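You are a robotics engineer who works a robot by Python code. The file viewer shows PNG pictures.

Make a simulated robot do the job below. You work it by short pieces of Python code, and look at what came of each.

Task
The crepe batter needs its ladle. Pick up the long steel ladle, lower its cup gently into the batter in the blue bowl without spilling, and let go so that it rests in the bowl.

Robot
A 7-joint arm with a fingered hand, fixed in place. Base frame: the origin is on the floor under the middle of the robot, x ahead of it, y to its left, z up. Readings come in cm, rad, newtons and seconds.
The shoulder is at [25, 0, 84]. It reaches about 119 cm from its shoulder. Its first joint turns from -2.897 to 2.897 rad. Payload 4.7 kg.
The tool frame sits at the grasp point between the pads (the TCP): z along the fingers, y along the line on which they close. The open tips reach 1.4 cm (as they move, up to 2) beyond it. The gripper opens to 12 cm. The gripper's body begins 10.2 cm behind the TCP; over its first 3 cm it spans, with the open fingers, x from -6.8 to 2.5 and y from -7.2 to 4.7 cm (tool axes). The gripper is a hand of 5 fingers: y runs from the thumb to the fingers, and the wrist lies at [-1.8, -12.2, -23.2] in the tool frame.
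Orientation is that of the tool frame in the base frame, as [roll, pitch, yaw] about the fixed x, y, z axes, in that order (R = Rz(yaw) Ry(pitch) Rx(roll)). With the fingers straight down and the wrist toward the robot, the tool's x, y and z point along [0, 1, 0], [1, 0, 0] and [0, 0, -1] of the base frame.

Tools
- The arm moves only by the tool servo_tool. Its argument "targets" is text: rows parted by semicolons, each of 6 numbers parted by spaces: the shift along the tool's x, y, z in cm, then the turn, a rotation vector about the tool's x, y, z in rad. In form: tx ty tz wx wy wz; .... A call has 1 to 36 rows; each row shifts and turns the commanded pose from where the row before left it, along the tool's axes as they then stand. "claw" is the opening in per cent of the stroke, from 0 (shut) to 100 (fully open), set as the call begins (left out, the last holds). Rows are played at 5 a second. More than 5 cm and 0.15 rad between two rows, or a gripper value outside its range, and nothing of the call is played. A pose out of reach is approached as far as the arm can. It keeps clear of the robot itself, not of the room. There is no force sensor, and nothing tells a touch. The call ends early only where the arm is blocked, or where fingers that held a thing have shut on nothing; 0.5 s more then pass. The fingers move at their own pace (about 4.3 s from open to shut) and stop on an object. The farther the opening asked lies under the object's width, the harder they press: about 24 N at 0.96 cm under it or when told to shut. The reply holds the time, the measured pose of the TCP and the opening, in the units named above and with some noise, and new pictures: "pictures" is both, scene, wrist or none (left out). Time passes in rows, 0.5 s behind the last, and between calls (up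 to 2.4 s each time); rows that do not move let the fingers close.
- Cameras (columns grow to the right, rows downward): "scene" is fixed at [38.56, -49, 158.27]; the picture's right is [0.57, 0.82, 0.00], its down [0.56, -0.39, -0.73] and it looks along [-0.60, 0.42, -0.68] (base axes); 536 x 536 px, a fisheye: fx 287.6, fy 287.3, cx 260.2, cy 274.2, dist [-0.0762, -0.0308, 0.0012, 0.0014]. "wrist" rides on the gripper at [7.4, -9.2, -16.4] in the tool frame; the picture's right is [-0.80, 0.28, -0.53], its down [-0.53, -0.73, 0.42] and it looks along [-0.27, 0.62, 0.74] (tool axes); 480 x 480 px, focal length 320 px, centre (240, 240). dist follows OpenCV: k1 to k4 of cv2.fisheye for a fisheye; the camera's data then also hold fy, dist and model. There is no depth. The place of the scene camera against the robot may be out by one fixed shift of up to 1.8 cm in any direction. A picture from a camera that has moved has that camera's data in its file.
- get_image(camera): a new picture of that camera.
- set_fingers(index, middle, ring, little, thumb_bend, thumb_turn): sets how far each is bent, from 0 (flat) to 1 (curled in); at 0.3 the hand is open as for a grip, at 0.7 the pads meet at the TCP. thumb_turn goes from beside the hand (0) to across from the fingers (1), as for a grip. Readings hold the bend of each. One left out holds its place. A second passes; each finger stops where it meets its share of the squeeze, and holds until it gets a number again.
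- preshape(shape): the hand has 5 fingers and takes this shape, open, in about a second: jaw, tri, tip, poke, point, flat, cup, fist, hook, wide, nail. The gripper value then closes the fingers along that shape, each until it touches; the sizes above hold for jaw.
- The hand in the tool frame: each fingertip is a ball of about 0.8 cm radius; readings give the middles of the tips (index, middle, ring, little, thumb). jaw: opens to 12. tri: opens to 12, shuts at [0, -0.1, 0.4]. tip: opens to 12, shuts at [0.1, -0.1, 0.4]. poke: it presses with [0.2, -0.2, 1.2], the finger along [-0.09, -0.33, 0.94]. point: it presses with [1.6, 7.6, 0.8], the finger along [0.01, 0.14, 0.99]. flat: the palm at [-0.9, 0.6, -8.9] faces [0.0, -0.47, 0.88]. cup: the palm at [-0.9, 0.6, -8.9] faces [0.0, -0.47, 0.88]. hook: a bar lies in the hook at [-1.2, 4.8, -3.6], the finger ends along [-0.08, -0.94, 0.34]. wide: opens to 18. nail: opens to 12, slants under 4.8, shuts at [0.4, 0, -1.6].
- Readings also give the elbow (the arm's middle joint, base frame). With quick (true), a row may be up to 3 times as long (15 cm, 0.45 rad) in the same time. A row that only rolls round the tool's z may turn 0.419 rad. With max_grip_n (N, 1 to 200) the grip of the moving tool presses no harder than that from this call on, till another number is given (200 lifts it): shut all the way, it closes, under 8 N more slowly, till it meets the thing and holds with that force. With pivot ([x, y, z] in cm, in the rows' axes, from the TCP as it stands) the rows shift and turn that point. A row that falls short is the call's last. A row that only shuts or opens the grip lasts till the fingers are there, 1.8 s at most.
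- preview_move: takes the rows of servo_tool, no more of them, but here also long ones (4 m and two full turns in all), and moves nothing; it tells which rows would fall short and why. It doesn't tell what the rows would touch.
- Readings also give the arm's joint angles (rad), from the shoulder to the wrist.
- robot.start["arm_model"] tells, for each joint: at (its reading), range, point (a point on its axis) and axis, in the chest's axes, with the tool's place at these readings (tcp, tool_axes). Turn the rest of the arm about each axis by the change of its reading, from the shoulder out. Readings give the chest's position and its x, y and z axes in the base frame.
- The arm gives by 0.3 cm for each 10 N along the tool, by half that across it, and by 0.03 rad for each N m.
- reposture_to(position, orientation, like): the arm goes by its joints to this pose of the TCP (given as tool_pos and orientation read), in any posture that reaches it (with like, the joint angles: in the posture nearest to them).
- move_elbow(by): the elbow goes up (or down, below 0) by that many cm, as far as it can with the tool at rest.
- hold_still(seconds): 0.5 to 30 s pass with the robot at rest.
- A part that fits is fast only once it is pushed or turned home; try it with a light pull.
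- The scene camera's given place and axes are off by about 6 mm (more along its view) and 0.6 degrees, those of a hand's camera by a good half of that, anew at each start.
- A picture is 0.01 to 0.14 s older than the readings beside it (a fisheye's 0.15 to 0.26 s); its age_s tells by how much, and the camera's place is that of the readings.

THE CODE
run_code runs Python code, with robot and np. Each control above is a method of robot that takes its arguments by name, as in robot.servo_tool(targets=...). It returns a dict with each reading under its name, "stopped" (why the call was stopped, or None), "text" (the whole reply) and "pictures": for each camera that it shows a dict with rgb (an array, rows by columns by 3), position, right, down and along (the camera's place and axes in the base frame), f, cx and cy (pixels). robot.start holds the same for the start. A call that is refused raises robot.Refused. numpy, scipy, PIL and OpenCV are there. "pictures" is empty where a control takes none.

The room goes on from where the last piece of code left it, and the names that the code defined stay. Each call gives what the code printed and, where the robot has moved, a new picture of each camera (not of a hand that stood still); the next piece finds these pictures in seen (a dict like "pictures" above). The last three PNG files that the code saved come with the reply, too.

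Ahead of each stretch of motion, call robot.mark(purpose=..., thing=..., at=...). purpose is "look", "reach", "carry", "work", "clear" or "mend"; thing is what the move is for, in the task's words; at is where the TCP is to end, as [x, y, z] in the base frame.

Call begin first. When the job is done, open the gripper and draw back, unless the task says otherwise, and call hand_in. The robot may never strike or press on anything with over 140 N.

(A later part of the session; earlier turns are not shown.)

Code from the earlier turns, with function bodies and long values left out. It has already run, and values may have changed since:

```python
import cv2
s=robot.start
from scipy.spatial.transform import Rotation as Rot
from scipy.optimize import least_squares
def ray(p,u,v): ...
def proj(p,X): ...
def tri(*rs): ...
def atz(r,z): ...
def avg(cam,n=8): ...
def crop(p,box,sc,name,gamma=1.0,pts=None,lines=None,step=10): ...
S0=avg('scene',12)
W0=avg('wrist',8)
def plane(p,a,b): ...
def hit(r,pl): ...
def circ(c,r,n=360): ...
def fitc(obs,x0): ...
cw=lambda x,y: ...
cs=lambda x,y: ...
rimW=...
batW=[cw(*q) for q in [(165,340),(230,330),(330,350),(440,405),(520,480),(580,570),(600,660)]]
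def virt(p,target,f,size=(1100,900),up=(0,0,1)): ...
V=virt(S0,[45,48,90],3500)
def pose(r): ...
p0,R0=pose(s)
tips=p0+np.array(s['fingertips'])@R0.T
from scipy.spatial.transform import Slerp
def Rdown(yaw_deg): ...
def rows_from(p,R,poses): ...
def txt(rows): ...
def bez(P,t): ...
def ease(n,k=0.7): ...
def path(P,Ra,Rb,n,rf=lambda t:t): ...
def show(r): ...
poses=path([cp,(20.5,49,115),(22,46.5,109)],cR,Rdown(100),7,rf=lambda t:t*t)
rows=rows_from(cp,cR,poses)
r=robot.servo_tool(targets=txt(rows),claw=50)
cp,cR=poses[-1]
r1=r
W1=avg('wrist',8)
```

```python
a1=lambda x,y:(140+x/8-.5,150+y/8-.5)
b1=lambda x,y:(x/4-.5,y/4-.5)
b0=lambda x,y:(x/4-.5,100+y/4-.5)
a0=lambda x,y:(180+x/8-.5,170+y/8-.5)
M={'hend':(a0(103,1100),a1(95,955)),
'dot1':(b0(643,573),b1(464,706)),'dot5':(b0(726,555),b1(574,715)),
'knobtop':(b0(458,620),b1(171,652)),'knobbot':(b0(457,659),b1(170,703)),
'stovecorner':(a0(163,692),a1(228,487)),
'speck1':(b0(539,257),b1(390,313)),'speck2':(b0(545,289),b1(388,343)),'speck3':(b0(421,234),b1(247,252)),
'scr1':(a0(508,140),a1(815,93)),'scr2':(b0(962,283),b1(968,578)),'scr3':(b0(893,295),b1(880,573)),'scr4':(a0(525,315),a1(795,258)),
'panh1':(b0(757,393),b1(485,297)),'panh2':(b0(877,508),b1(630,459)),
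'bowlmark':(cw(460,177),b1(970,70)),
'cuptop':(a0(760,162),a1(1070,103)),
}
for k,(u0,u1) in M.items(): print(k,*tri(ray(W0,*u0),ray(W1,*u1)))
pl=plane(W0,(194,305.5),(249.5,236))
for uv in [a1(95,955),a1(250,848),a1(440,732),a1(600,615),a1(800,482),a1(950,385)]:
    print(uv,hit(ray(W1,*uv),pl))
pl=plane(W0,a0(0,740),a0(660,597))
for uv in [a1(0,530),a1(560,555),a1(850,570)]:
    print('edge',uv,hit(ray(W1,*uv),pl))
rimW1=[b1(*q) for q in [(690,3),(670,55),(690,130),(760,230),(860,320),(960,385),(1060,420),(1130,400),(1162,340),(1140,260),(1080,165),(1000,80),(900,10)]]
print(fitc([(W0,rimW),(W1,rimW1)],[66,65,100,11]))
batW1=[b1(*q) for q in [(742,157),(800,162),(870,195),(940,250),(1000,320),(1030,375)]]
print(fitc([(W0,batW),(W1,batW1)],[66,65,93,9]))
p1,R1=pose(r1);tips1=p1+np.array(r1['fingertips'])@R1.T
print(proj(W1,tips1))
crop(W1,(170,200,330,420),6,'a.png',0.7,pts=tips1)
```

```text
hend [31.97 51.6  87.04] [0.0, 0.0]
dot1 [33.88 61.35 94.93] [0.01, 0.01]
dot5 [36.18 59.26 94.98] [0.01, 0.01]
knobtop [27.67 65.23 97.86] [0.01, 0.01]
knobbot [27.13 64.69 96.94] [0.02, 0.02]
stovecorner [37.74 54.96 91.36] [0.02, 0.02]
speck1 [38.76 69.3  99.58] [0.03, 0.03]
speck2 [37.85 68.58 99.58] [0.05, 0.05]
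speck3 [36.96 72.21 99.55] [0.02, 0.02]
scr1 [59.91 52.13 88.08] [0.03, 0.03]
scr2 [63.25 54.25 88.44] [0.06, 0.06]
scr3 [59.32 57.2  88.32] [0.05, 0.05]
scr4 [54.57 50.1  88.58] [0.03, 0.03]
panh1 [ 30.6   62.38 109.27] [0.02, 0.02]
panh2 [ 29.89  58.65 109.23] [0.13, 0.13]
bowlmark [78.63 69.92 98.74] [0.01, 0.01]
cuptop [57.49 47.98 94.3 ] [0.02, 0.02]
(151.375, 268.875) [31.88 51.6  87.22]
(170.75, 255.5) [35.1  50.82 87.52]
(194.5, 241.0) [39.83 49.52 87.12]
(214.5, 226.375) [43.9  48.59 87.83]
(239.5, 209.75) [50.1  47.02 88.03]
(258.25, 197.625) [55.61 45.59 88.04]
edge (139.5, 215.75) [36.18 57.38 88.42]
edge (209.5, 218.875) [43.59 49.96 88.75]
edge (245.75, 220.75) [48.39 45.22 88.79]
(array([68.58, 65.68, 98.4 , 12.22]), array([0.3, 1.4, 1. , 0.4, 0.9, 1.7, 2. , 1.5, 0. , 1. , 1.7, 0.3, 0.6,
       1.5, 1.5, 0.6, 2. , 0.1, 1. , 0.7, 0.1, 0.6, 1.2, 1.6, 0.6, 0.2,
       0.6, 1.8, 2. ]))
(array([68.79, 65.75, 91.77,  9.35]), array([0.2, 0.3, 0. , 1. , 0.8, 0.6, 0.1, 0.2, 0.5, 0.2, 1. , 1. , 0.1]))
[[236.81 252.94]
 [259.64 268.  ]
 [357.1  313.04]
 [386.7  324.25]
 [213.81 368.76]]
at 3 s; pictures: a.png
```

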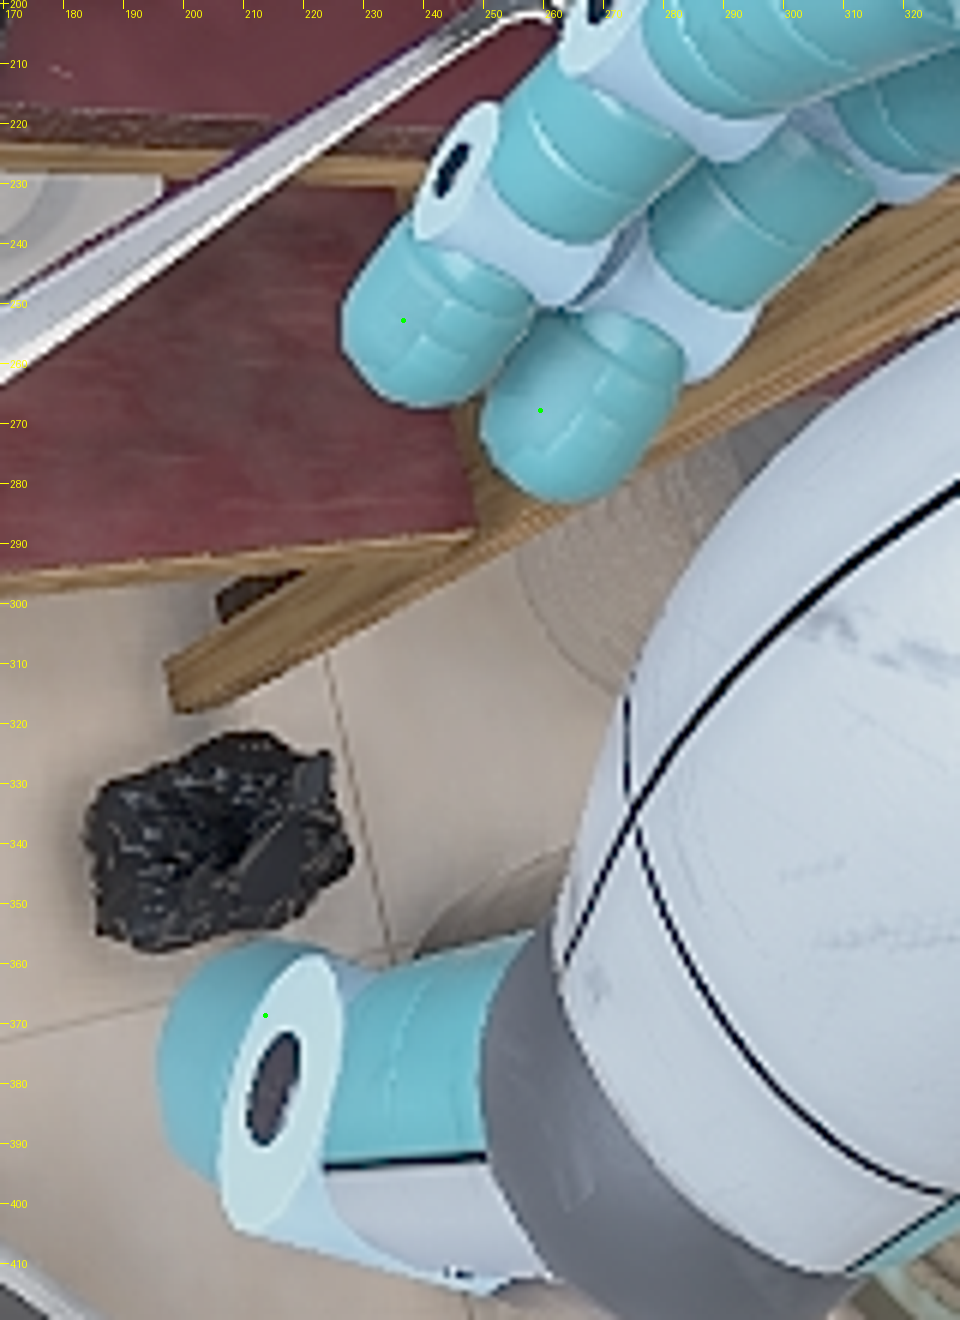

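```python
def totool(X,p,R): return R.T@(X-p)
def ontool(P,uv,p,R,x):
    X=hit(ray(P,uv[0]-3,uv[1]-2),(p+x*R[:,0],R[:,0]));return totool(X,p,R)
for x in (1.8,2.1):
    print('bend .5 DIP',ontool(W1,(244.8,227.7),p1,R1,x),'PIP',ontool(W1,(271.3,197.7),p1,R1,x+.1),'MCP',ontool(W1,(330,180),p1,R1,x+.3))
    print('bend .3 DIP',ontool(W0,a0(608,352),p0,R0,x-.2),'PIP',ontool(W0,a0(767,238),p0,R0,x))
for nm,uv in [('topcorner',b1(752,548)),('face top',b1(748,565))]:
    print(nm,atz(ray(W1,*uv),99.55),hit(ray(W1,*uv),plane(W0,a0(163,692),a0(250,330))))
# side plane of the stove
A=atz(ray(W1,*b1(752,535)),99.55);B=atz(ray(W1,*b1(625,70)),99.55);print(A,B)
# bowl base
for P,pts in [(W0,[cw(*q) for q in [(255,775),(340,815),(420,826),(500,805),(560,770)]]),(W1,[b1(*q) for q in [(735,425),(790,470),(860,502),(920,510),(970,495)]])]:
    for uv in pts:
        X=atz(ray(P,*uv),88.6);print(X,np.linalg.norm(X[:2]-[68.7,65.7]))
```

```text
bend .5 DIP [ 1.8   5.14 -0.59] PIP [ 1.9   5.83 -3.53] MCP [ 2.1   2.03 -9.41]
bend .3 DIP [ 1.6   6.59 -1.01] PIP [ 1.8   5.59 -3.98]
bend .5 DIP [ 2.1   4.35 -1.45] PIP [ 2.2   4.99 -4.25] MCP [ 2.4   1.38 -9.81]
bend .3 DIP [ 1.9   5.76 -1.83] PIP [ 2.1   4.78 -4.66]
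topcorner [41.68 58.63 99.55] [41.51 58.59 99.7 ]
face top [41.   58.32 99.55] [41.35 58.4  99.24]
[42.11 58.93 99.55] [55.85 74.08 99.55]
[59.65 64.7  88.6 ] 9.104358663165486
[60.51 61.77 88.6 ] 9.088962675586021
[62.45 59.32 88.6 ] 8.928782064972525
[65.93 57.25 88.6 ] 8.895968822695236
[69.66 55.88 88.6 ] 9.863164850879423
[59.6  66.11 88.6 ] 9.10906556887325
[59.92 63.14 88.6 ] 9.149084017475301
[61.71 60.11 88.6 ] 8.948048770217149
[64.46 58.04 88.6 ] 8.753755180015597
[68.27 56.95 88.6 ] 8.759385961102746
at 3 s; pictures: none, as the robot has not moved
```

```python
AM=s['arm_model'];CH=np.array(s['chest position'])
def fk(q):
    T=np.eye(4);pts=[]
    for i in range(7):
        a=np.array(AM['axis'][i]);a/=np.linalg.norm(a);pt=np.array(AM['point'][i])
        pts.append(CH+T[:3,:3]@pt+T[:3,3])
        Rr=Rot.from_rotvec(a*(q[i]-AM['at'][i])).as_matrix()
        Ti=np.eye(4);Ti[:3,:3]=Rr;Ti[:3,3]=pt-Rr@pt;T=T@Ti
    return CH+T[:3,:3]@np.array(AM['tcp'])+T[:3,3],T[:3,:3]@np.array(AM['tool_axes']).T,np.array(pts)
def ik(p,R,q0):
    q0=np.array(q0);lo,hi=np.array(AM['range']).T
    def f(q):
        a,B,_=fk(q);return np.r_[a-p,30*Rot.from_matrix(B.T@R).as_rotvec(),0.05*(q-q0)]
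    o=least_squares(f,q0,bounds=(lo,hi));return o.x,np.linalg.norm(o.fun[:6])
def Rlad(head,pitch,tilt):
    # head: heading end->cup, pitch: cup down, tilt: wrist leaning to the thumb side
    Rz=Rot.from_euler('z',head,degrees=True).as_matrix()
    return Rz@Rot.from_euler('y',pitch,degrees=True).as_matrix()@Rot.from_euler('x',tilt,degrees=True).as_matrix()@Rdown(180)
Rg=Rlad(-14.2,0,10);print(Rg)
q,e=ik(np.array([38,50,89]),Rg,r1['joint angles']);print(q,e,fk(q)[2])
for hd in(20,30,45):
    q2,e=ik(np.array([57,58,101]),Rlad(hd,35,10),q);print(hd,q2,e,fk(q2)[2][3:6])
poses=path([cp,(31,44,107),(37.2,46.6,96.5)],cR,Rg,13)
rows=rows_from(cp,cR,poses)
print(np.linalg.norm(rows[:,:3],axis=1),np.linalg.norm(rows[:,3:],axis=1))
pv=robot.preview_move(targets=txt(rows))['text'];print(pv)
if 'every row is in reach' in pv:
    r=robot.servo_tool(targets=txt(rows),claw=30);show(r);cp,cR=poses[-1];r2=r
```

```text
[[-0.97  0.24  0.04]
 [ 0.25  0.95  0.17]
 [ 0.    0.17 -0.98]]
[-1.26 -0.62  0.85  1.84  0.18  0.26 -0.21] 0.0016419249823704195 [[ 24.95   0.09  67.97]
 [ 24.94   0.09  83.97]
 [ 20.63 -13.38 103.82]
 [ 23.58  -4.18 126.62]
 [ 27.9    9.34 123.76]
 [ 35.78  33.96 109.74]
 [ 37.03  38.92 104.97]]
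20 [-0.76  0.24  0.53  1.02  0.97  1.52 -1.03] 0.0002682035842808064 [[ 43.71  17.81 122.17]
 [ 54.19  27.72 123.32]
 [ 75.06  47.44 116.96]]
30 [-0.78  0.35  0.46  0.94  0.94  1.66 -1.09] 0.00030511254480549235 [[ 45.7   20.42 120.53]
 [ 55.96  30.48 122.23]
 [ 76.62  50.74 116.96]]
45 [-0.81  0.52  0.35  0.81  0.89  1.88 -1.17] 0.0003849169058343985 [[ 48.    24.48 117.58]
 [ 57.76  34.82 120.25]
 [ 77.83  56.06 116.96]]
[0.66 1.05 1.37 1.61 1.8  1.95 2.04 2.08 2.05 1.93 1.7  1.35 0.86] [0.04 0.06 0.08 0.1  0.11 0.12 0.12 0.12 0.11 0.1  0.08 0.06 0.04]
every row is in reach
fingertips at the last pose, as now bent (base frame): [[37.1, 50.6, 96.8], [39.1, 50.1, 96.8], [39.6, 43.9, 103.0], [40.8, 43.3, 103.7], [36.2, 42.9, 95.6]]
stopped None
time_s 6.1
tool_pos [37.1, 46.73, 96.69]
orientation [2.966, 0.0, 2.896]
gripper_width 3.37
bend [0.57, 0.58, 0.95, 0.96, 0.59, 1.0]
fingertips [[1.01, 2.55, 0.57], [-0.96, 2.66, 0.52], [-2.99, -0.72, -6.55], [-4.25, -1.02, -7.28], [-0.01, -2.77, 0.41]]
joint angles [-1.258, -0.365, 0.187, 2.18, 0.154, 0.326, -0.192]
elbow [22.1, -8.5, 131.09]
at 6 s; pictures: scene, wrist
```

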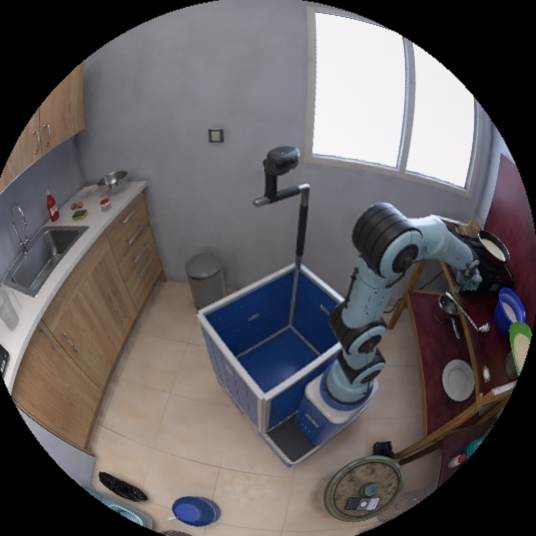

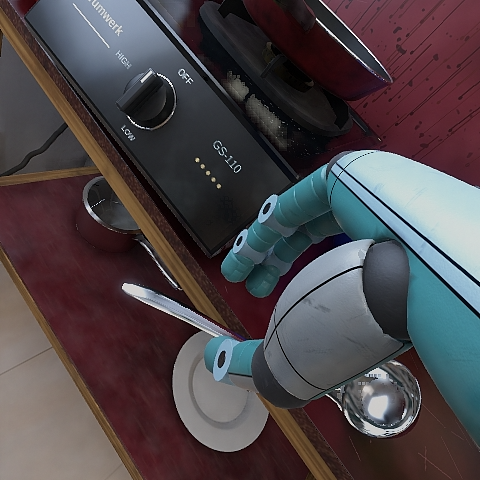

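```python
W2=avg('wrist',8);S2=avg('scene',8)
p2,R2=pose(r2);tips2=p2+np.array(r2['fingertips'])@R2.T
crop(W2,(110,230,290,390),7,'a.png',0.6,pts=list(tips2)+[(31.9,51.6,87.1),(37.74,54.96,91.36)])
crop(W2,(300,340,440,460),9,'b.png',0.6)
crop(W2,(100,50,280,220),7,'c.png',0.7)
```

```text
at 6 s; pictures: a.png, b.png, c.png
```

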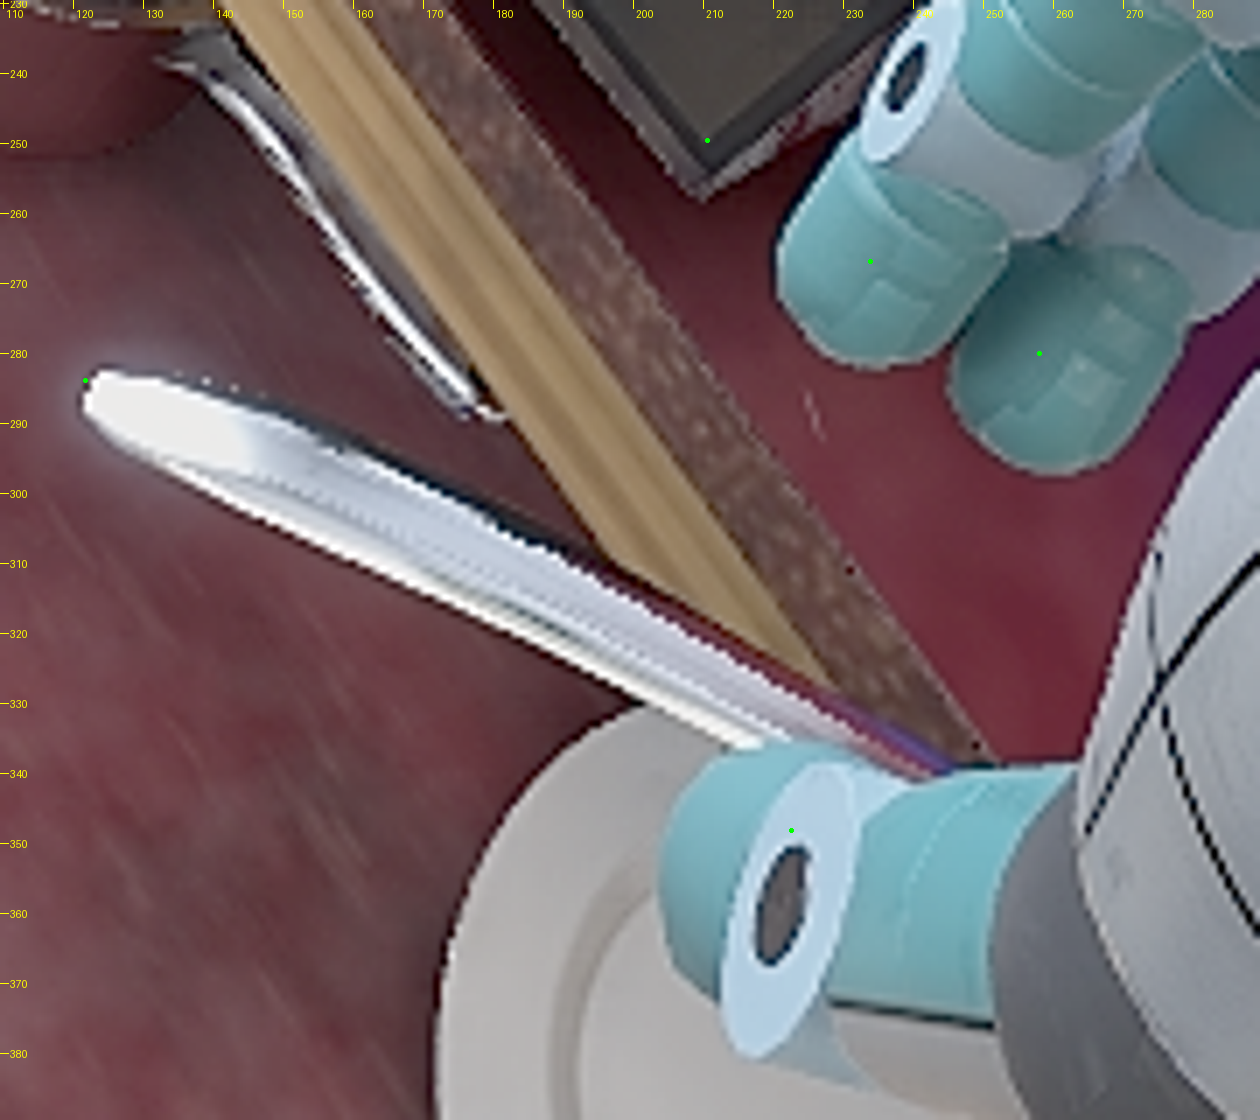

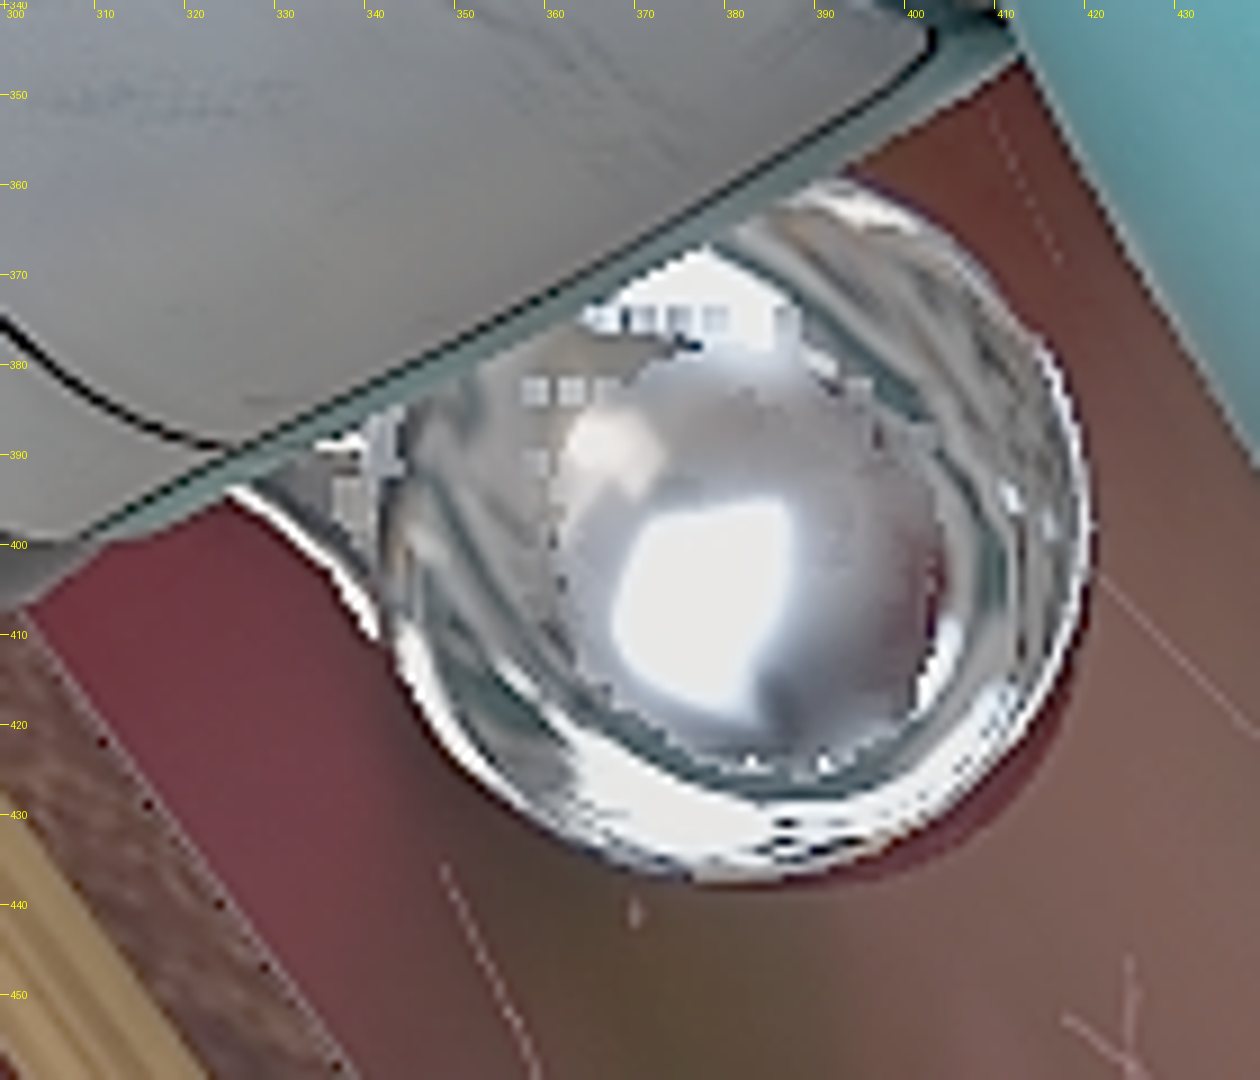

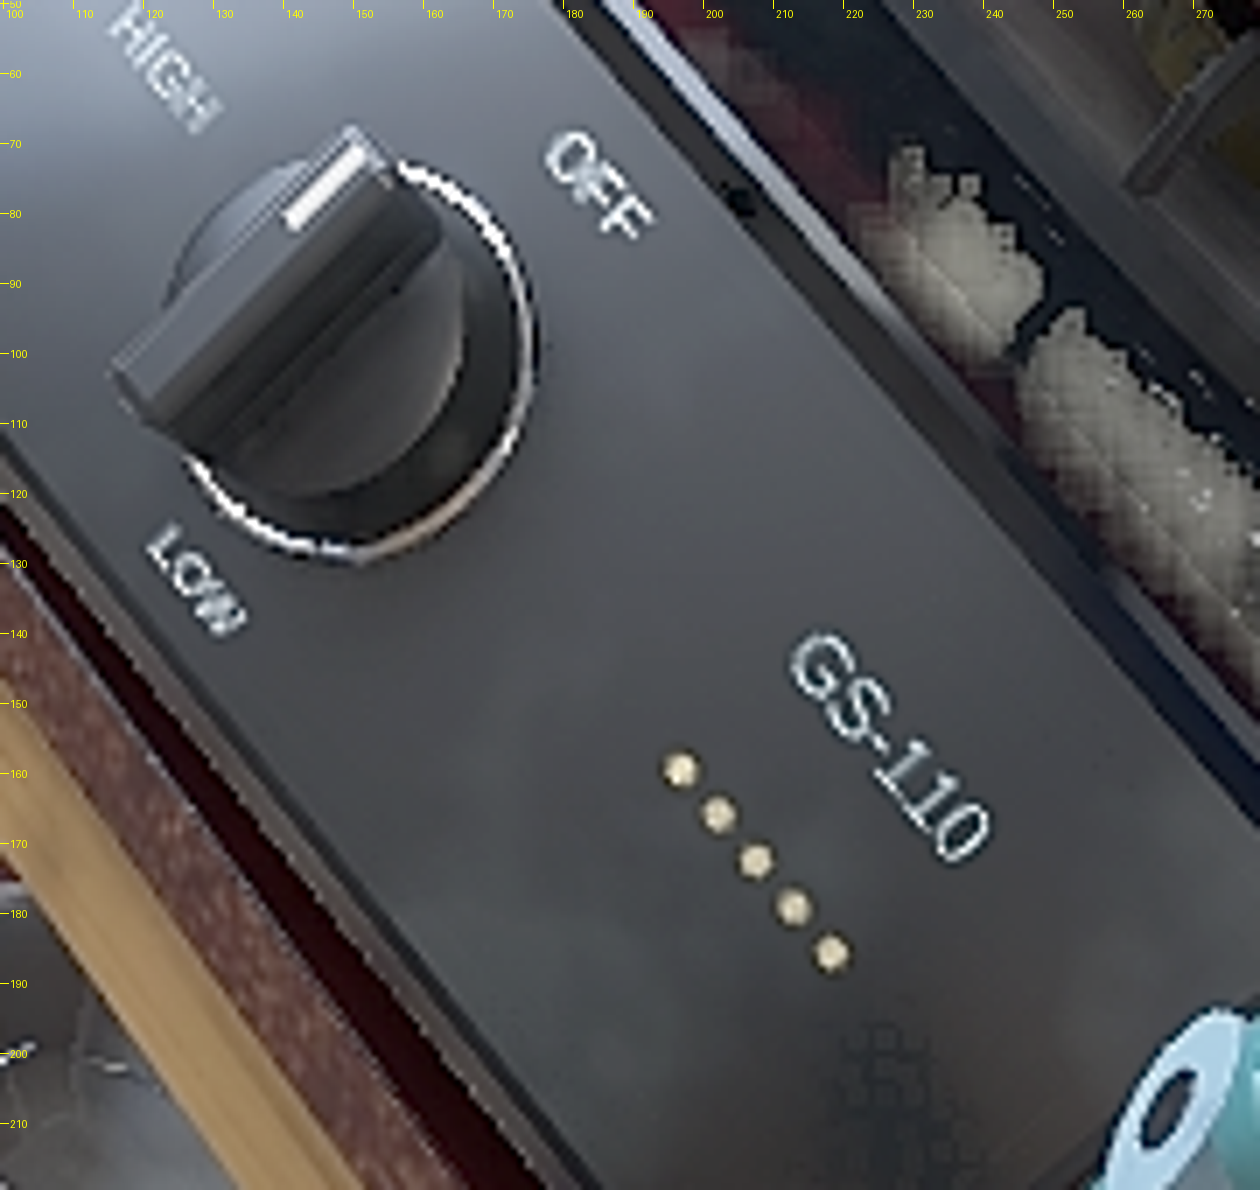

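```python
a2=lambda x,y:(110+x/7-.5,230+y/7-.5)
b2=lambda x,y:(300+x/9-.5,340+y/9-.5)
c2=lambda x,y:(100+x/7-.5,50+y/7-.5)
OB={k:{0:v[0],1:v[1]} for k,v in M.items() if k not in('cuptop','panh2','stovecorner')}
OB['dot1'][2]=c2(681,769);OB['dot5'][2]=c2(831,952);OB['knobtop'][2]=c2(358,149);OB['knobbot'][2]=c2(288,222)
OB['hend'][2]=a2(86,390)
OB['zero']={0:b0(736,501),1:a1(55,87),2:c2(965,836)}
OB['scr5']={0:a0(193,644),1:a1(322,495),2:a2(814,415)}
views=[(W0,p0,R0),(W1,p1,R1),(W2,p2,R2)]
def corr(P,x):
    Q=dict(P);C=np.c_[P['right'],P['down'],P['along']]
    Q['position']=P['position']+C@x[:3];C2=C@Rot.from_rotvec(x[3:6]).as_matrix()
    Q['right'],Q['down'],Q['along']=C2.T;return Q
tipobs=[(1,tips1[0],(239.5,254)),(1,tips1[1],(263,269.5)),(2,tips2[0],a2(872,273)),(2,tips2[1],a2(1050,373))]
def res(x):
    V=[corr(v[0],x) for v in views];out=[]
    for k,o in OB.items():
        X,_=tri(*[ray(V[i],*uv) for i,uv in o.items()])
        for i,uv in o.items(): out+=list((proj(V[i],X)[0]-uv)/(1.0 if k=='hend' else 0.5))
    for i,X,uv in tipobs: out+=list((proj(V[i],X)[0]-uv)/1.5)
    return np.r_[out,x[:3]/0.3,x[3:]/0.005]
o=least_squares(res,np.zeros(6));xc=o.x;print(xc[:3],np.degrees(xc[3:]),o.cost,np.sum(res(np.zeros(6))**2)/2,o.fun[-14:])
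V=[corr(v[0],xc) for v in views]
PT={}
for k,ob in OB.items():
    PT[k],e=tri(*[ray(V[i],*uv) for i,uv in ob.items()]);print(k,PT[k],e)
crop(W0,(185,225,260,315),14,'a.png',0.6,step=5)
crop(W1,(145,205,240,275),14,'b.png',0.6,step=5)
crop(W2,(115,275,250,350),10,'c.png',0.6,step=5)
```

```text
[-0.12 -0.1   0.18] [-0.17  0.06 -0.19] 8.325027850899131 12.268514089199503 [-0.94 -0.31 -1.33 -0.51  0.72 -0.56 -0.14 -1.26 -0.39 -0.33  0.61 -0.6
  0.21 -0.66]
hend [31.96 51.57 86.97] [0.0, 0.01, 0.0]
dot1 [33.87 61.33 94.81] [0.01, 0.01, 0.01]
dot5 [36.18 59.25 94.84] [0.02, 0.02, 0.01]
knobtop [27.6  65.17 97.83] [0.07, 0.03, 0.06]
knobbot [27.16 64.66 96.8 ] [0.01, 0.01, 0.01]
speck1 [38.78 69.29 99.37] [0.02, 0.02]
speck2 [37.87 68.57 99.36] [0.03, 0.03]
speck3 [37.   72.19 99.32] [0.01, 0.01]
scr1 [59.83 52.11 87.94] [0.02, 0.02]
scr2 [63.17 54.24 88.28] [0.06, 0.06]
scr3 [59.26 57.18 88.15] [0.06, 0.06]
scr4 [54.5  50.09 88.46] [0.03, 0.03]
panh1 [ 30.66  62.41 109.09] [0.01, 0.01]
bowlmark [78.55 69.91 98.44] [0.0, 0.0]
zero [36.93 60.08 96.75] [0.01, 0.01, 0.0]
scr5 [41.46 53.97 87.91] [0.06, 0.03, 0.04]
at 6 s; pictures: a.png, b.png, c.png
```

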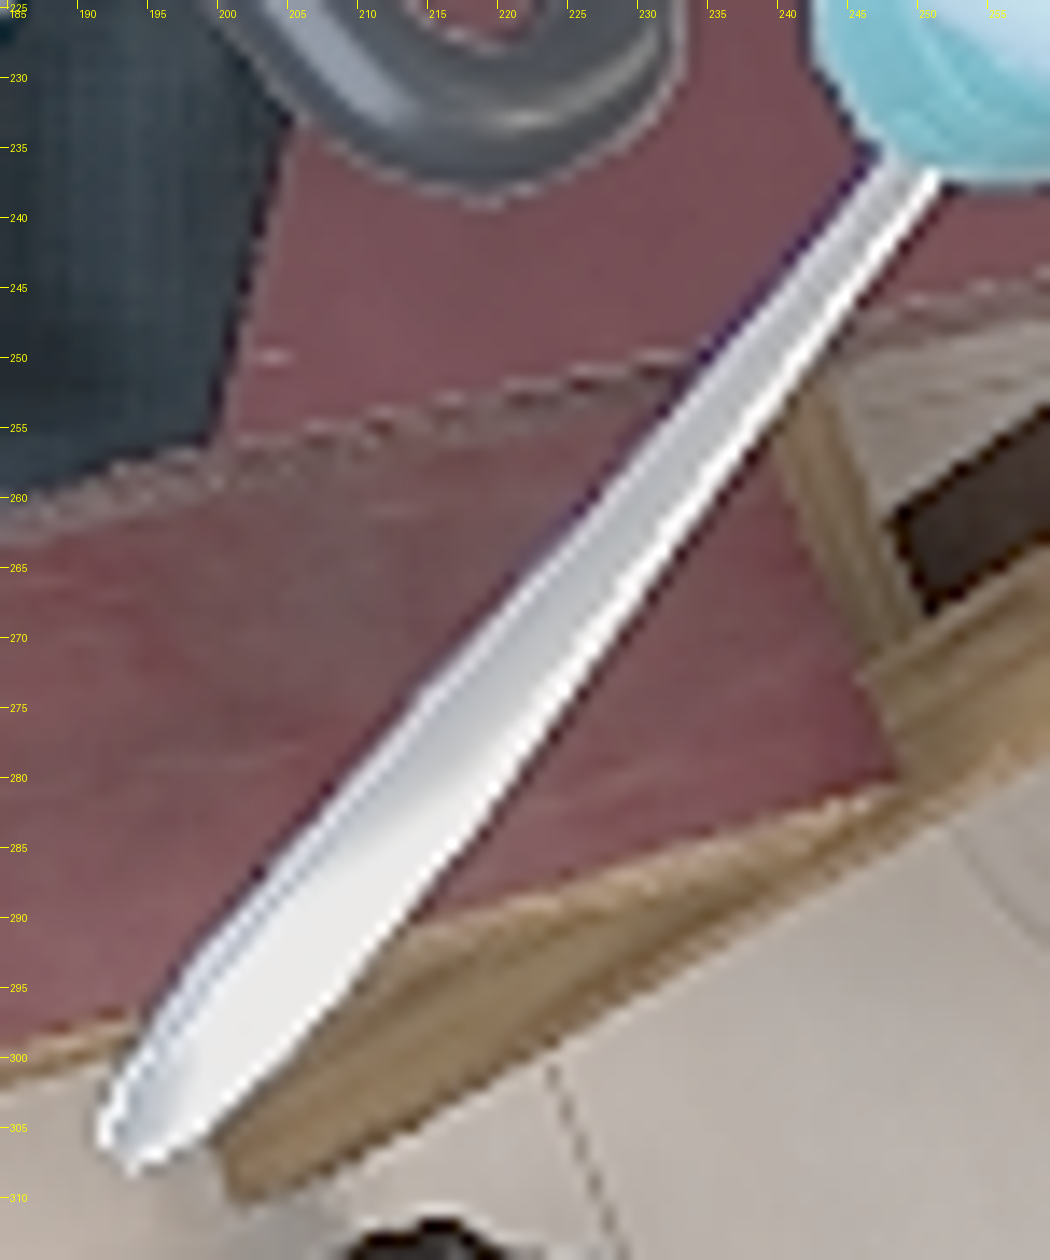

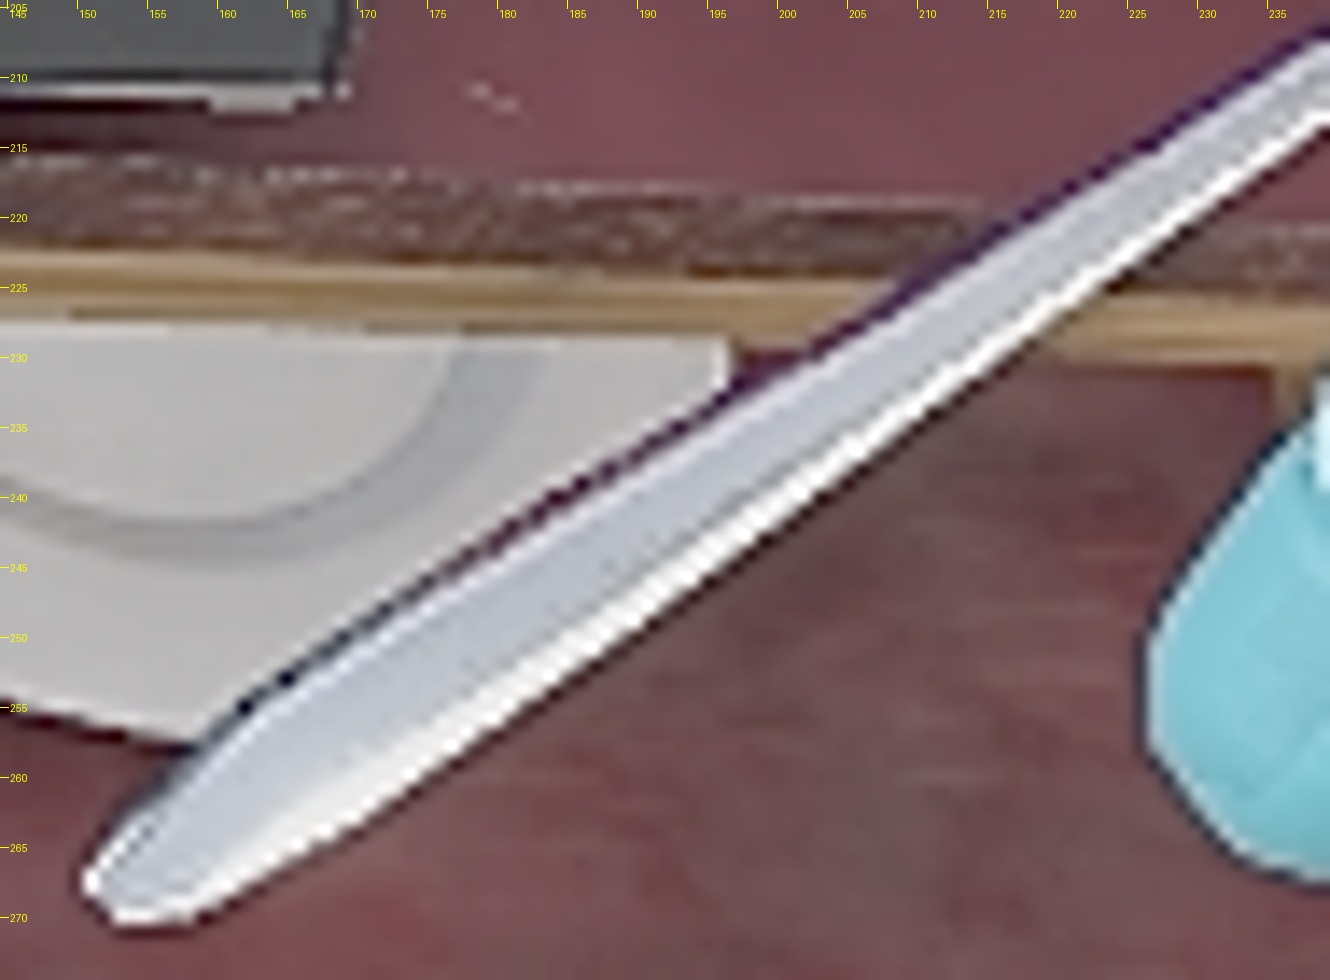

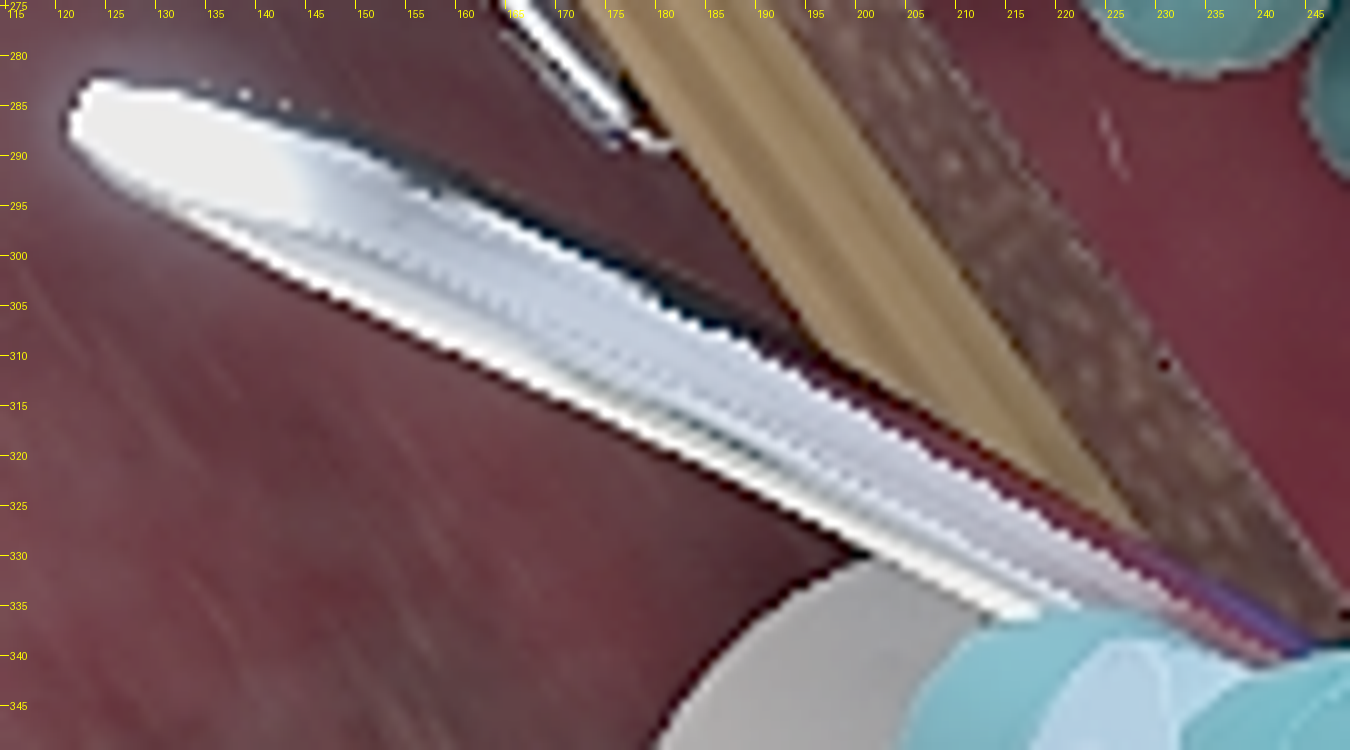

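```python
e0=lambda x,y:(185+x/14-.5,225+y/14-.5)
e1=lambda x,y:(145+x/14-.5,205+y/14-.5)
e2=lambda x,y:(115+x/10-.5,275+y/10-.5)
sil={0:([e0(*q) for q in [(100,1110),(140,1025),(190,950),(255,868),(330,780),(420,678),(510,570),(585,487),(700,350),(790,240),(860,155)]],[e0(*q) for q in [(150,1172),(215,1128),(300,1043),(405,922),(490,810),(580,685),(680,548),(775,418),(860,295),(940,188)]]),
1:([e1(*q) for q in [(85,865),(130,803),(190,745),(285,672),(430,572),(580,474),(725,382),(890,283),(1030,203),(1190,107),(1320,30)]],[e1(*q) for q in [(130,928),(200,918),(350,833),(500,728),(650,617),(800,508),(960,386),(1100,285),(1220,203),(1325,130)]]),
2:([e2(*q) for q in [(100,77),(205,82),(290,102),(400,143),(500,186),(650,258),(830,350),(1000,447),(1140,528),(1310,635)]],[e2(*q) for q in [(75,145),(150,208),(300,287),(450,358),(600,425),(750,495),(870,552),(1010,620)]])}
h=np.array([np.cos(np.radians(-14.2)),np.sin(np.radians(-14.2)),0]);n=np.array([-h[1],h[0],0]);O=np.array([31.96,51.57,0]);Z=np.array([0,0,1.])
def sd(poly,q):
    poly=np.array(poly);i=np.clip(np.searchsorted(poly[:,0],q[:,0]),1,len(poly)-1)
    a,b=poly[i-1],poly[i];d=(b-a)/np.linalg.norm(b-a,axis=1)[:,None]
    return d[:,0]*(q-a)[:,1]-d[:,1]*(q-a)[:,0]
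t=np.linspace(0,2*np.pi,200)
for ex in(1.0,0.6):
  for sv in [1,2,3,4,5,6,7,8,9,10]:
    def f(x):
        C=O+sv*h+np.outer(x[0]+x[2]*np.sign(np.cos(t))*abs(np.cos(t))**ex,n)+np.outer(x[1]+x[3]*np.sign(np.sin(t))*abs(np.sin(t))**ex,Z)
        out=[]
        for i in range(3):
            q=proj(V[i],C);out+=[sd(sil[i][0],q).min(),sd(sil[i][1],q).max()]
        return out
    o=least_squares(f,[0,87.5,.8,.3]);print(ex,sv,o.x,o.fun)
cup1=[a1(*q) for q in [(895,270),(912,200),(960,138),(1020,108),(1080,101),(1150,127),(1205,180),(1232,240),(915,345),(965,405)]]
cup2=[b2(*q) for q in [(840,172),(930,218),(1010,295),(1068,390),(1093,520),(1075,650),(1000,775),(880,860),(740,884),(600,865),(470,785),(395,665),(375,540)]]
cup0=[a0(*q) for q in [(620,280),(640,220),(690,180),(770,160)]]
def cupc(x,m=1500):
    t=np.linspace(0,2*np.pi,m);u=np.cos(x[4])*h+np.sin(x[4])*Z
    return O+x[0]*h+x[1]*n+x[2]*Z+x[3]*(np.outer(np.cos(t),n)+np.outer(np.sin(t),u))
def f(x):
    out=[]
    for i,pts in enumerate([cup0,cup1,cup2]):
        q=proj(V[i],cupc(x));out+=[np.min(np.linalg.norm(q-np.array(u),axis=1)) for u in pts]
    return out
o=least_squares(f,[26,0.01,91.5,3.6,1.0],diff_step=1e-3);print(o.x,np.degrees(o.x[4]),o.fun);cupx=o.x
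H=lambda X:np.array([(X-O)@h,(X-O)@n,X[2]])
pl=plane(V[1],a1(0,530),a1(850,570))
for uv in [a2(455,0),a2(740,400),a2(1000,760),b2(25,610),b2(360,1075)]: print('edge',H(hit(ray(V[2],*uv),pl)),H(atz(ray(V[2],*uv),88)))
print('stove',H(tri(ray(V[2],*a2(703,200)),ray(V[1],*e1(345,100)))[0]),H(tri(ray(V[2],*a2(707,178)),ray(V[1],*e1(335,82)))[0]))
```

```text
1.0 1 [-0.03 87.34  0.67  0.17] [ 0.16  0.19 -0.19 -0.25  0.05  0.07]
1.0 2 [-0.02 87.53  0.78  0.23] [ 0.28  0.19 -0.32 -0.29  0.07  0.09]
1.0 3 [-0.01 87.69  0.82  0.27] [ 0.3   0.11 -0.33 -0.2   0.06  0.07]
1.0 4 [-0.01 87.83  0.84  0.2 ] [ 0.3   0.02 -0.31 -0.09  0.04  0.05]
1.0 5 [-0.   87.95  0.83  0.18] [ 0.25 -0.01 -0.26 -0.05  0.03  0.04]
1.0 6 [ 0.   88.04  0.81  0.23] [ 0.18 -0.01 -0.18 -0.03  0.02  0.03]
1.0 7 [ 0.01 88.1   0.79  0.21] [ 0.12  0.04 -0.13 -0.07  0.02  0.03]
1.0 8 [ 0.02 88.13  0.77 -0.  ] [ 0.12  0.05 -0.12 -0.11  0.01  0.04]
1.0 9 [ 0.03 88.16  0.74 -0.  ] [ 0.12  0.01 -0.07 -0.1  -0.03  0.06]
1.0 10 [ 0.03 88.2   0.7  -0.  ] [ 0.08 -0.04 -0.01 -0.05 -0.04  0.05]
0.6 1 [-0.03 87.34  0.67  0.08] [ 0.16  0.18 -0.18 -0.26  0.04  0.08]
0.6 2 [-0.02 87.53  0.78  0.1 ] [ 0.28  0.19 -0.32 -0.29  0.07  0.09]
0.6 3 [-0.01 87.69  0.82  0.12] [ 0.3   0.12 -0.34 -0.19  0.06  0.06]
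0.6 4 [-0.01 87.83  0.84  0.08] [ 0.3   0.02 -0.31 -0.09  0.05  0.05]
0.6 5 [-0.   87.95  0.83  0.07] [ 0.25 -0.   -0.26 -0.05  0.04  0.04]
0.6 6 [ 0.   88.04  0.81  0.09] [ 0.18 -0.01 -0.18 -0.03  0.02  0.02]
0.6 7 [ 0.01 88.1   0.79  0.08] [ 0.12  0.04 -0.14 -0.07  0.03  0.02]
0.6 8 [ 0.02 88.13  0.77 -0.  ] [ 0.12  0.05 -0.12 -0.11  0.01  0.04]
0.6 9 [ 0.03 88.16  0.74 -0.  ] [ 0.12  0.01 -0.07 -0.1  -0.03  0.06]
0.6 10 [ 0.03 88.2   0.7  -0.  ] [ 0.08 -0.04 -0.01 -0.05 -0.04  0.05]
[25.05  0.07 91.66  3.79  1.29] 73.91596102418366 [0.31 0.16 0.7  0.32 0.9  0.43 0.03 0.31 0.08 0.25 0.14 0.03 0.37 0.4
 0.22 0.13 0.11 0.19 0.09 0.32 0.23 0.08 0.66 0.13 0.69 0.11 1.  ]
edge [ 1.42  7.18 88.56] [ 1.49  7.74 88.  ]
edge [ 7.39  3.93 88.26] [ 7.49  4.16 88.  ]
edge [12.54  1.04 88.15] [12.63  1.15 88.  ]
edge [19.12 -2.64 87.98] [19.1  -2.65 88.  ]
edge [23.79 -5.25 87.86] [23.64 -5.31 88.  ]
stove [ 5.25  4.64 90.49] [ 5.11  4.78 90.73]
at 6 s; pictures: none, as the robot has not moved
```

```python
g=robot.get_image(camera='wrist');print(g.keys());print(g['text'])
CT=R0.T@np.c_[W0['right'],W0['down'],W0['along']];ct=R0.T@(W0['position']-p0);print(ct)
def toolof(P):
    R=np.c_[P['right'],P['down'],P['along']]@CT.T;return P['position']-R@ct,R
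for P,p,R in views:
    a,B=toolof(P);print(a,p,np.degrees(Rot.from_matrix(B.T@R).as_rotvec()),R.T@(P['position']-p))
print(seen['wrist']['position'],W2['position'],g['pictures']['wrist']['position'])
print(np.degrees(Rot.from_matrix(toolof(W2)[1].T@cR).as_rotvec()))
```

```text
dict_keys(['stopped', 'text', 'taken', 'pictures'])
taken
[  7.3   -9.23 -16.45]
[ 20.23  57.07 115.12] [ 20.23  57.07 115.12] [ 0. -0.  0.] [  7.3   -9.23 -16.45]
[ 22.06  46.29 109.08] [ 22.08  46.33 109.22] [ 0.07 -0.07 -0.16] [  7.27  -9.25 -16.3 ]
[37.02 46.7  96.46] [37.1  46.73 96.69] [-0.07 -0.07 -0.03] [  7.36  -9.29 -16.24]
[ 27.05  36.89 111.06] [ 27.05  36.89 111.06] [ 27.05  36.89 111.06]
[-0.01 -0.09  0.1 ]
at 6 s; pictures: none, as the robot has not moved
```

```python
ct=np.array([7.37,-9.21,-16.42])
def tipsof(P,r):
    a,B=toolof(P);return a+np.array(r['fingertips'])@B.T
T0,T1,T2=tipsof(W0,s),tipsof(W1,r1),tipsof(W2,r2)
f1=lambda x,y:(170+x/6-.5,200+y/6-.5)
tipsil=[(0,T0[0],[a0(*q) for q in [(528,375),(503,440),(520,500),(560,532),(620,543)]]),
(0,T0[1],[a0(*q) for q in [(673,570),(690,620),(730,652),(780,662)]]),
(0,T0[2],[a0(*q) for q in [(866,645),(880,700),(920,733),(965,742)]]),
(1,T1[0],[f1(*q) for q in [(352,283),(341,325),(352,368),(385,400),(420,408),(460,398)]]),
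(1,T1[1],[f1(*q) for q in [(481,415),(492,458),(525,492),(565,502),(605,492)]]),
(2,T2[0],[a2(*q) for q in [(790,210),(775,265),(788,318),(825,357),(875,369),(925,355)]]),
(2,T2[1],[a2(*q) for q in [(948,375),(962,425),(1000,462),(1050,474),(1105,460)]])]
def res2(x):
    V=[corr(v[0],x) for v in views];out=[]
    for k,o in OB.items():
        X,_=tri(*[ray(V[i],*uv) for i,uv in o.items()])
        for i,uv in o.items(): out+=list((proj(V[i],X)[0]-uv)/(1.0 if k=='hend' else 0.5))
    for j,(i,X,pts) in enumerate(tipsil):
        X=X+x[7+3*j:10+3*j]
        for uv in pts:
            o,d=ray(V[i],*uv);out.append((np.linalg.norm(np.cross(X-o,d))-x[6])/0.04)
    return np.r_[out,x[:3]/0.3,x[3:6]/0.005,x[7:]/0.05]
o=least_squares(res2,np.r_[np.zeros(6),0.9,np.zeros(21)]);xc=o.x[:6];print(xc[:3],np.degrees(xc[3:]),o.x[6],o.cost)
cov=np.linalg.inv(o.jac.T@o.jac);print(np.sqrt(np.diag(cov))[:7]*[1,1,1,57,57,57,1])
V=[corr(v[0],xc) for v in views]
for sv in [4,5,6,7,8,9,10]:
    def f(x):
        C=O+sv*h+np.outer(x[0]+x[2]*np.cos(t),n)+np.outer(x[1]+0.18*np.sin(t),Z)
        out=[]
        for i in range(3):
            q=proj(V[i],C);out+=[sd(sil[i][0],q).min(),sd(sil[i][1],q).max()]
        return out
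    oo=least_squares(f,[0,87.5,.8]);print(sv,oo.x,oo.fun)
print('stove',H(tri(ray(V[2],*a2(703,200)),ray(V[1],*e1(345,100)))[0]))
pl=plane(V[1],a1(0,530),a1(850,570))
for uv in [a2(455,0),a2(740,400),a2(1000,760),b2(25,610),b2(360,1075)]: print('edge',H(hit(ray(V[2],*uv),pl)))
```

```text
[-0.19  0.06  0.33] [-0.07 -0.06 -0.17] 0.9589061613074165 11.50029356802513
[0.09 0.06 0.12 0.11 0.22 0.13 0.02]
4 [ 0.05 87.53  0.84] [ 0.3   0.05 -0.34 -0.1   0.07  0.04]
5 [ 0.06 87.65  0.83] [ 0.26  0.01 -0.28 -0.06  0.04  0.04]
6 [ 0.06 87.74  0.81] [ 0.17  0.02 -0.22 -0.02  0.05  0.  ]
7 [ 0.07 87.79  0.79] [ 0.12  0.06 -0.16 -0.07  0.04  0.01]
8 [ 0.09 87.82  0.77] [ 0.15  0.04 -0.1  -0.15 -0.02  0.08]
9 [ 0.09 87.85  0.74] [ 0.15 -0.01 -0.05 -0.14 -0.06  0.1 ]
10 [ 0.1  87.89  0.7 ] [ 0.11 -0.06  0.01 -0.09 -0.08  0.09]
stove [ 5.24  4.7  90.21]
edge [ 1.4   7.25 88.27]
edge [ 7.4   4.   87.97]
edge [12.56  1.12 87.84]
edge [19.16 -2.57 87.67]
edge [23.86 -5.18 87.53]
at 6 s; pictures: none, as the robot has not moved
```

```python
Rg=Rlad(-13.8,-2,6)
G=O+6.8*h+0.07*n+87.85*Z
pg=G-Rg@np.array([0,0.15,0.43]);print(pg)
robot.mark(purpose='reach',thing='long steel ladle',at=[float(v) for v in pg])
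sl=Slerp([0,1],Rot.from_matrix([cR,Rg]))
ts=[.08,.22,.38,.54,.68,.8,.89,.96,1.0]
poses=[(bez([cp,pg+4.5*Z-0.5*n,pg+2.5*Z,pg],t),sl(t).as_matrix()) for t in ts]
rows=rows_from(cp,cR,poses);print([H(q[0]) for q in poses])
r=robot.servo_tool(targets=txt(rows),claw=24);show(r);cp,cR=poses[-1];r3=r
W3=avg('wrist',8);V3=corr(W3,xc);T3=tipsof(W3,r3);print(toolof(W3)[0],[H(x) for x in T3])
crop(V3,(110,220,290,380),7,'a.png',0.6,pts=list(T3)+[O+sv*h+(0.07+w)*n+z*Z for sv,z,ww in[(4,87.53,.84),(5,87.65,.83),(6,87.74,.81),(7,87.79,.79),(8,87.82,.77)] for w in(-ww,ww)])
```

```text
[38.51 49.78 88.26]
[array([ 6.41, -2.88, 95.64]), array([ 6.56, -1.94, 94.26]), array([ 6.67, -1.16, 92.87]), array([ 6.74, -0.63, 91.61]), array([ 6.77, -0.34, 90.58]), array([ 6.78, -0.2 , 89.72]), array([ 6.79, -0.14, 89.07]), array([ 6.79, -0.13, 88.56]), array([ 6.79, -0.12, 88.26])]
stopped None
time_s 8.3
tool_pos [38.5, 49.84, 88.44]
orientation [3.036, 0.038, 2.9]
gripper_width 2.81
bend [0.6, 0.6, 0.95, 0.96, 0.6, 1.0]
fingertips [[1.03, 2.22, 0.45], [-1.03, 2.19, 0.52], [-2.88, -0.85, -6.58], [-4.25, -1.02, -7.28], [0.01, -2.39, 0.28]]
joint angles [-1.271, -0.234, 0.264, 2.161, 0.059, 0.197, -0.126]
elbow [24.62, -0.95, 131.95]
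[38.45 49.74 88.4 ] [array([ 5.71,  2.07, 88.16]), array([ 7.77,  2.06, 88.16]), array([ 9.38, -1.72, 94.95]), array([10.73, -1.96, 95.68]), array([ 6.76, -2.52, 87.87])]
at 8 s; pictures: scene, wrist, a.png
```

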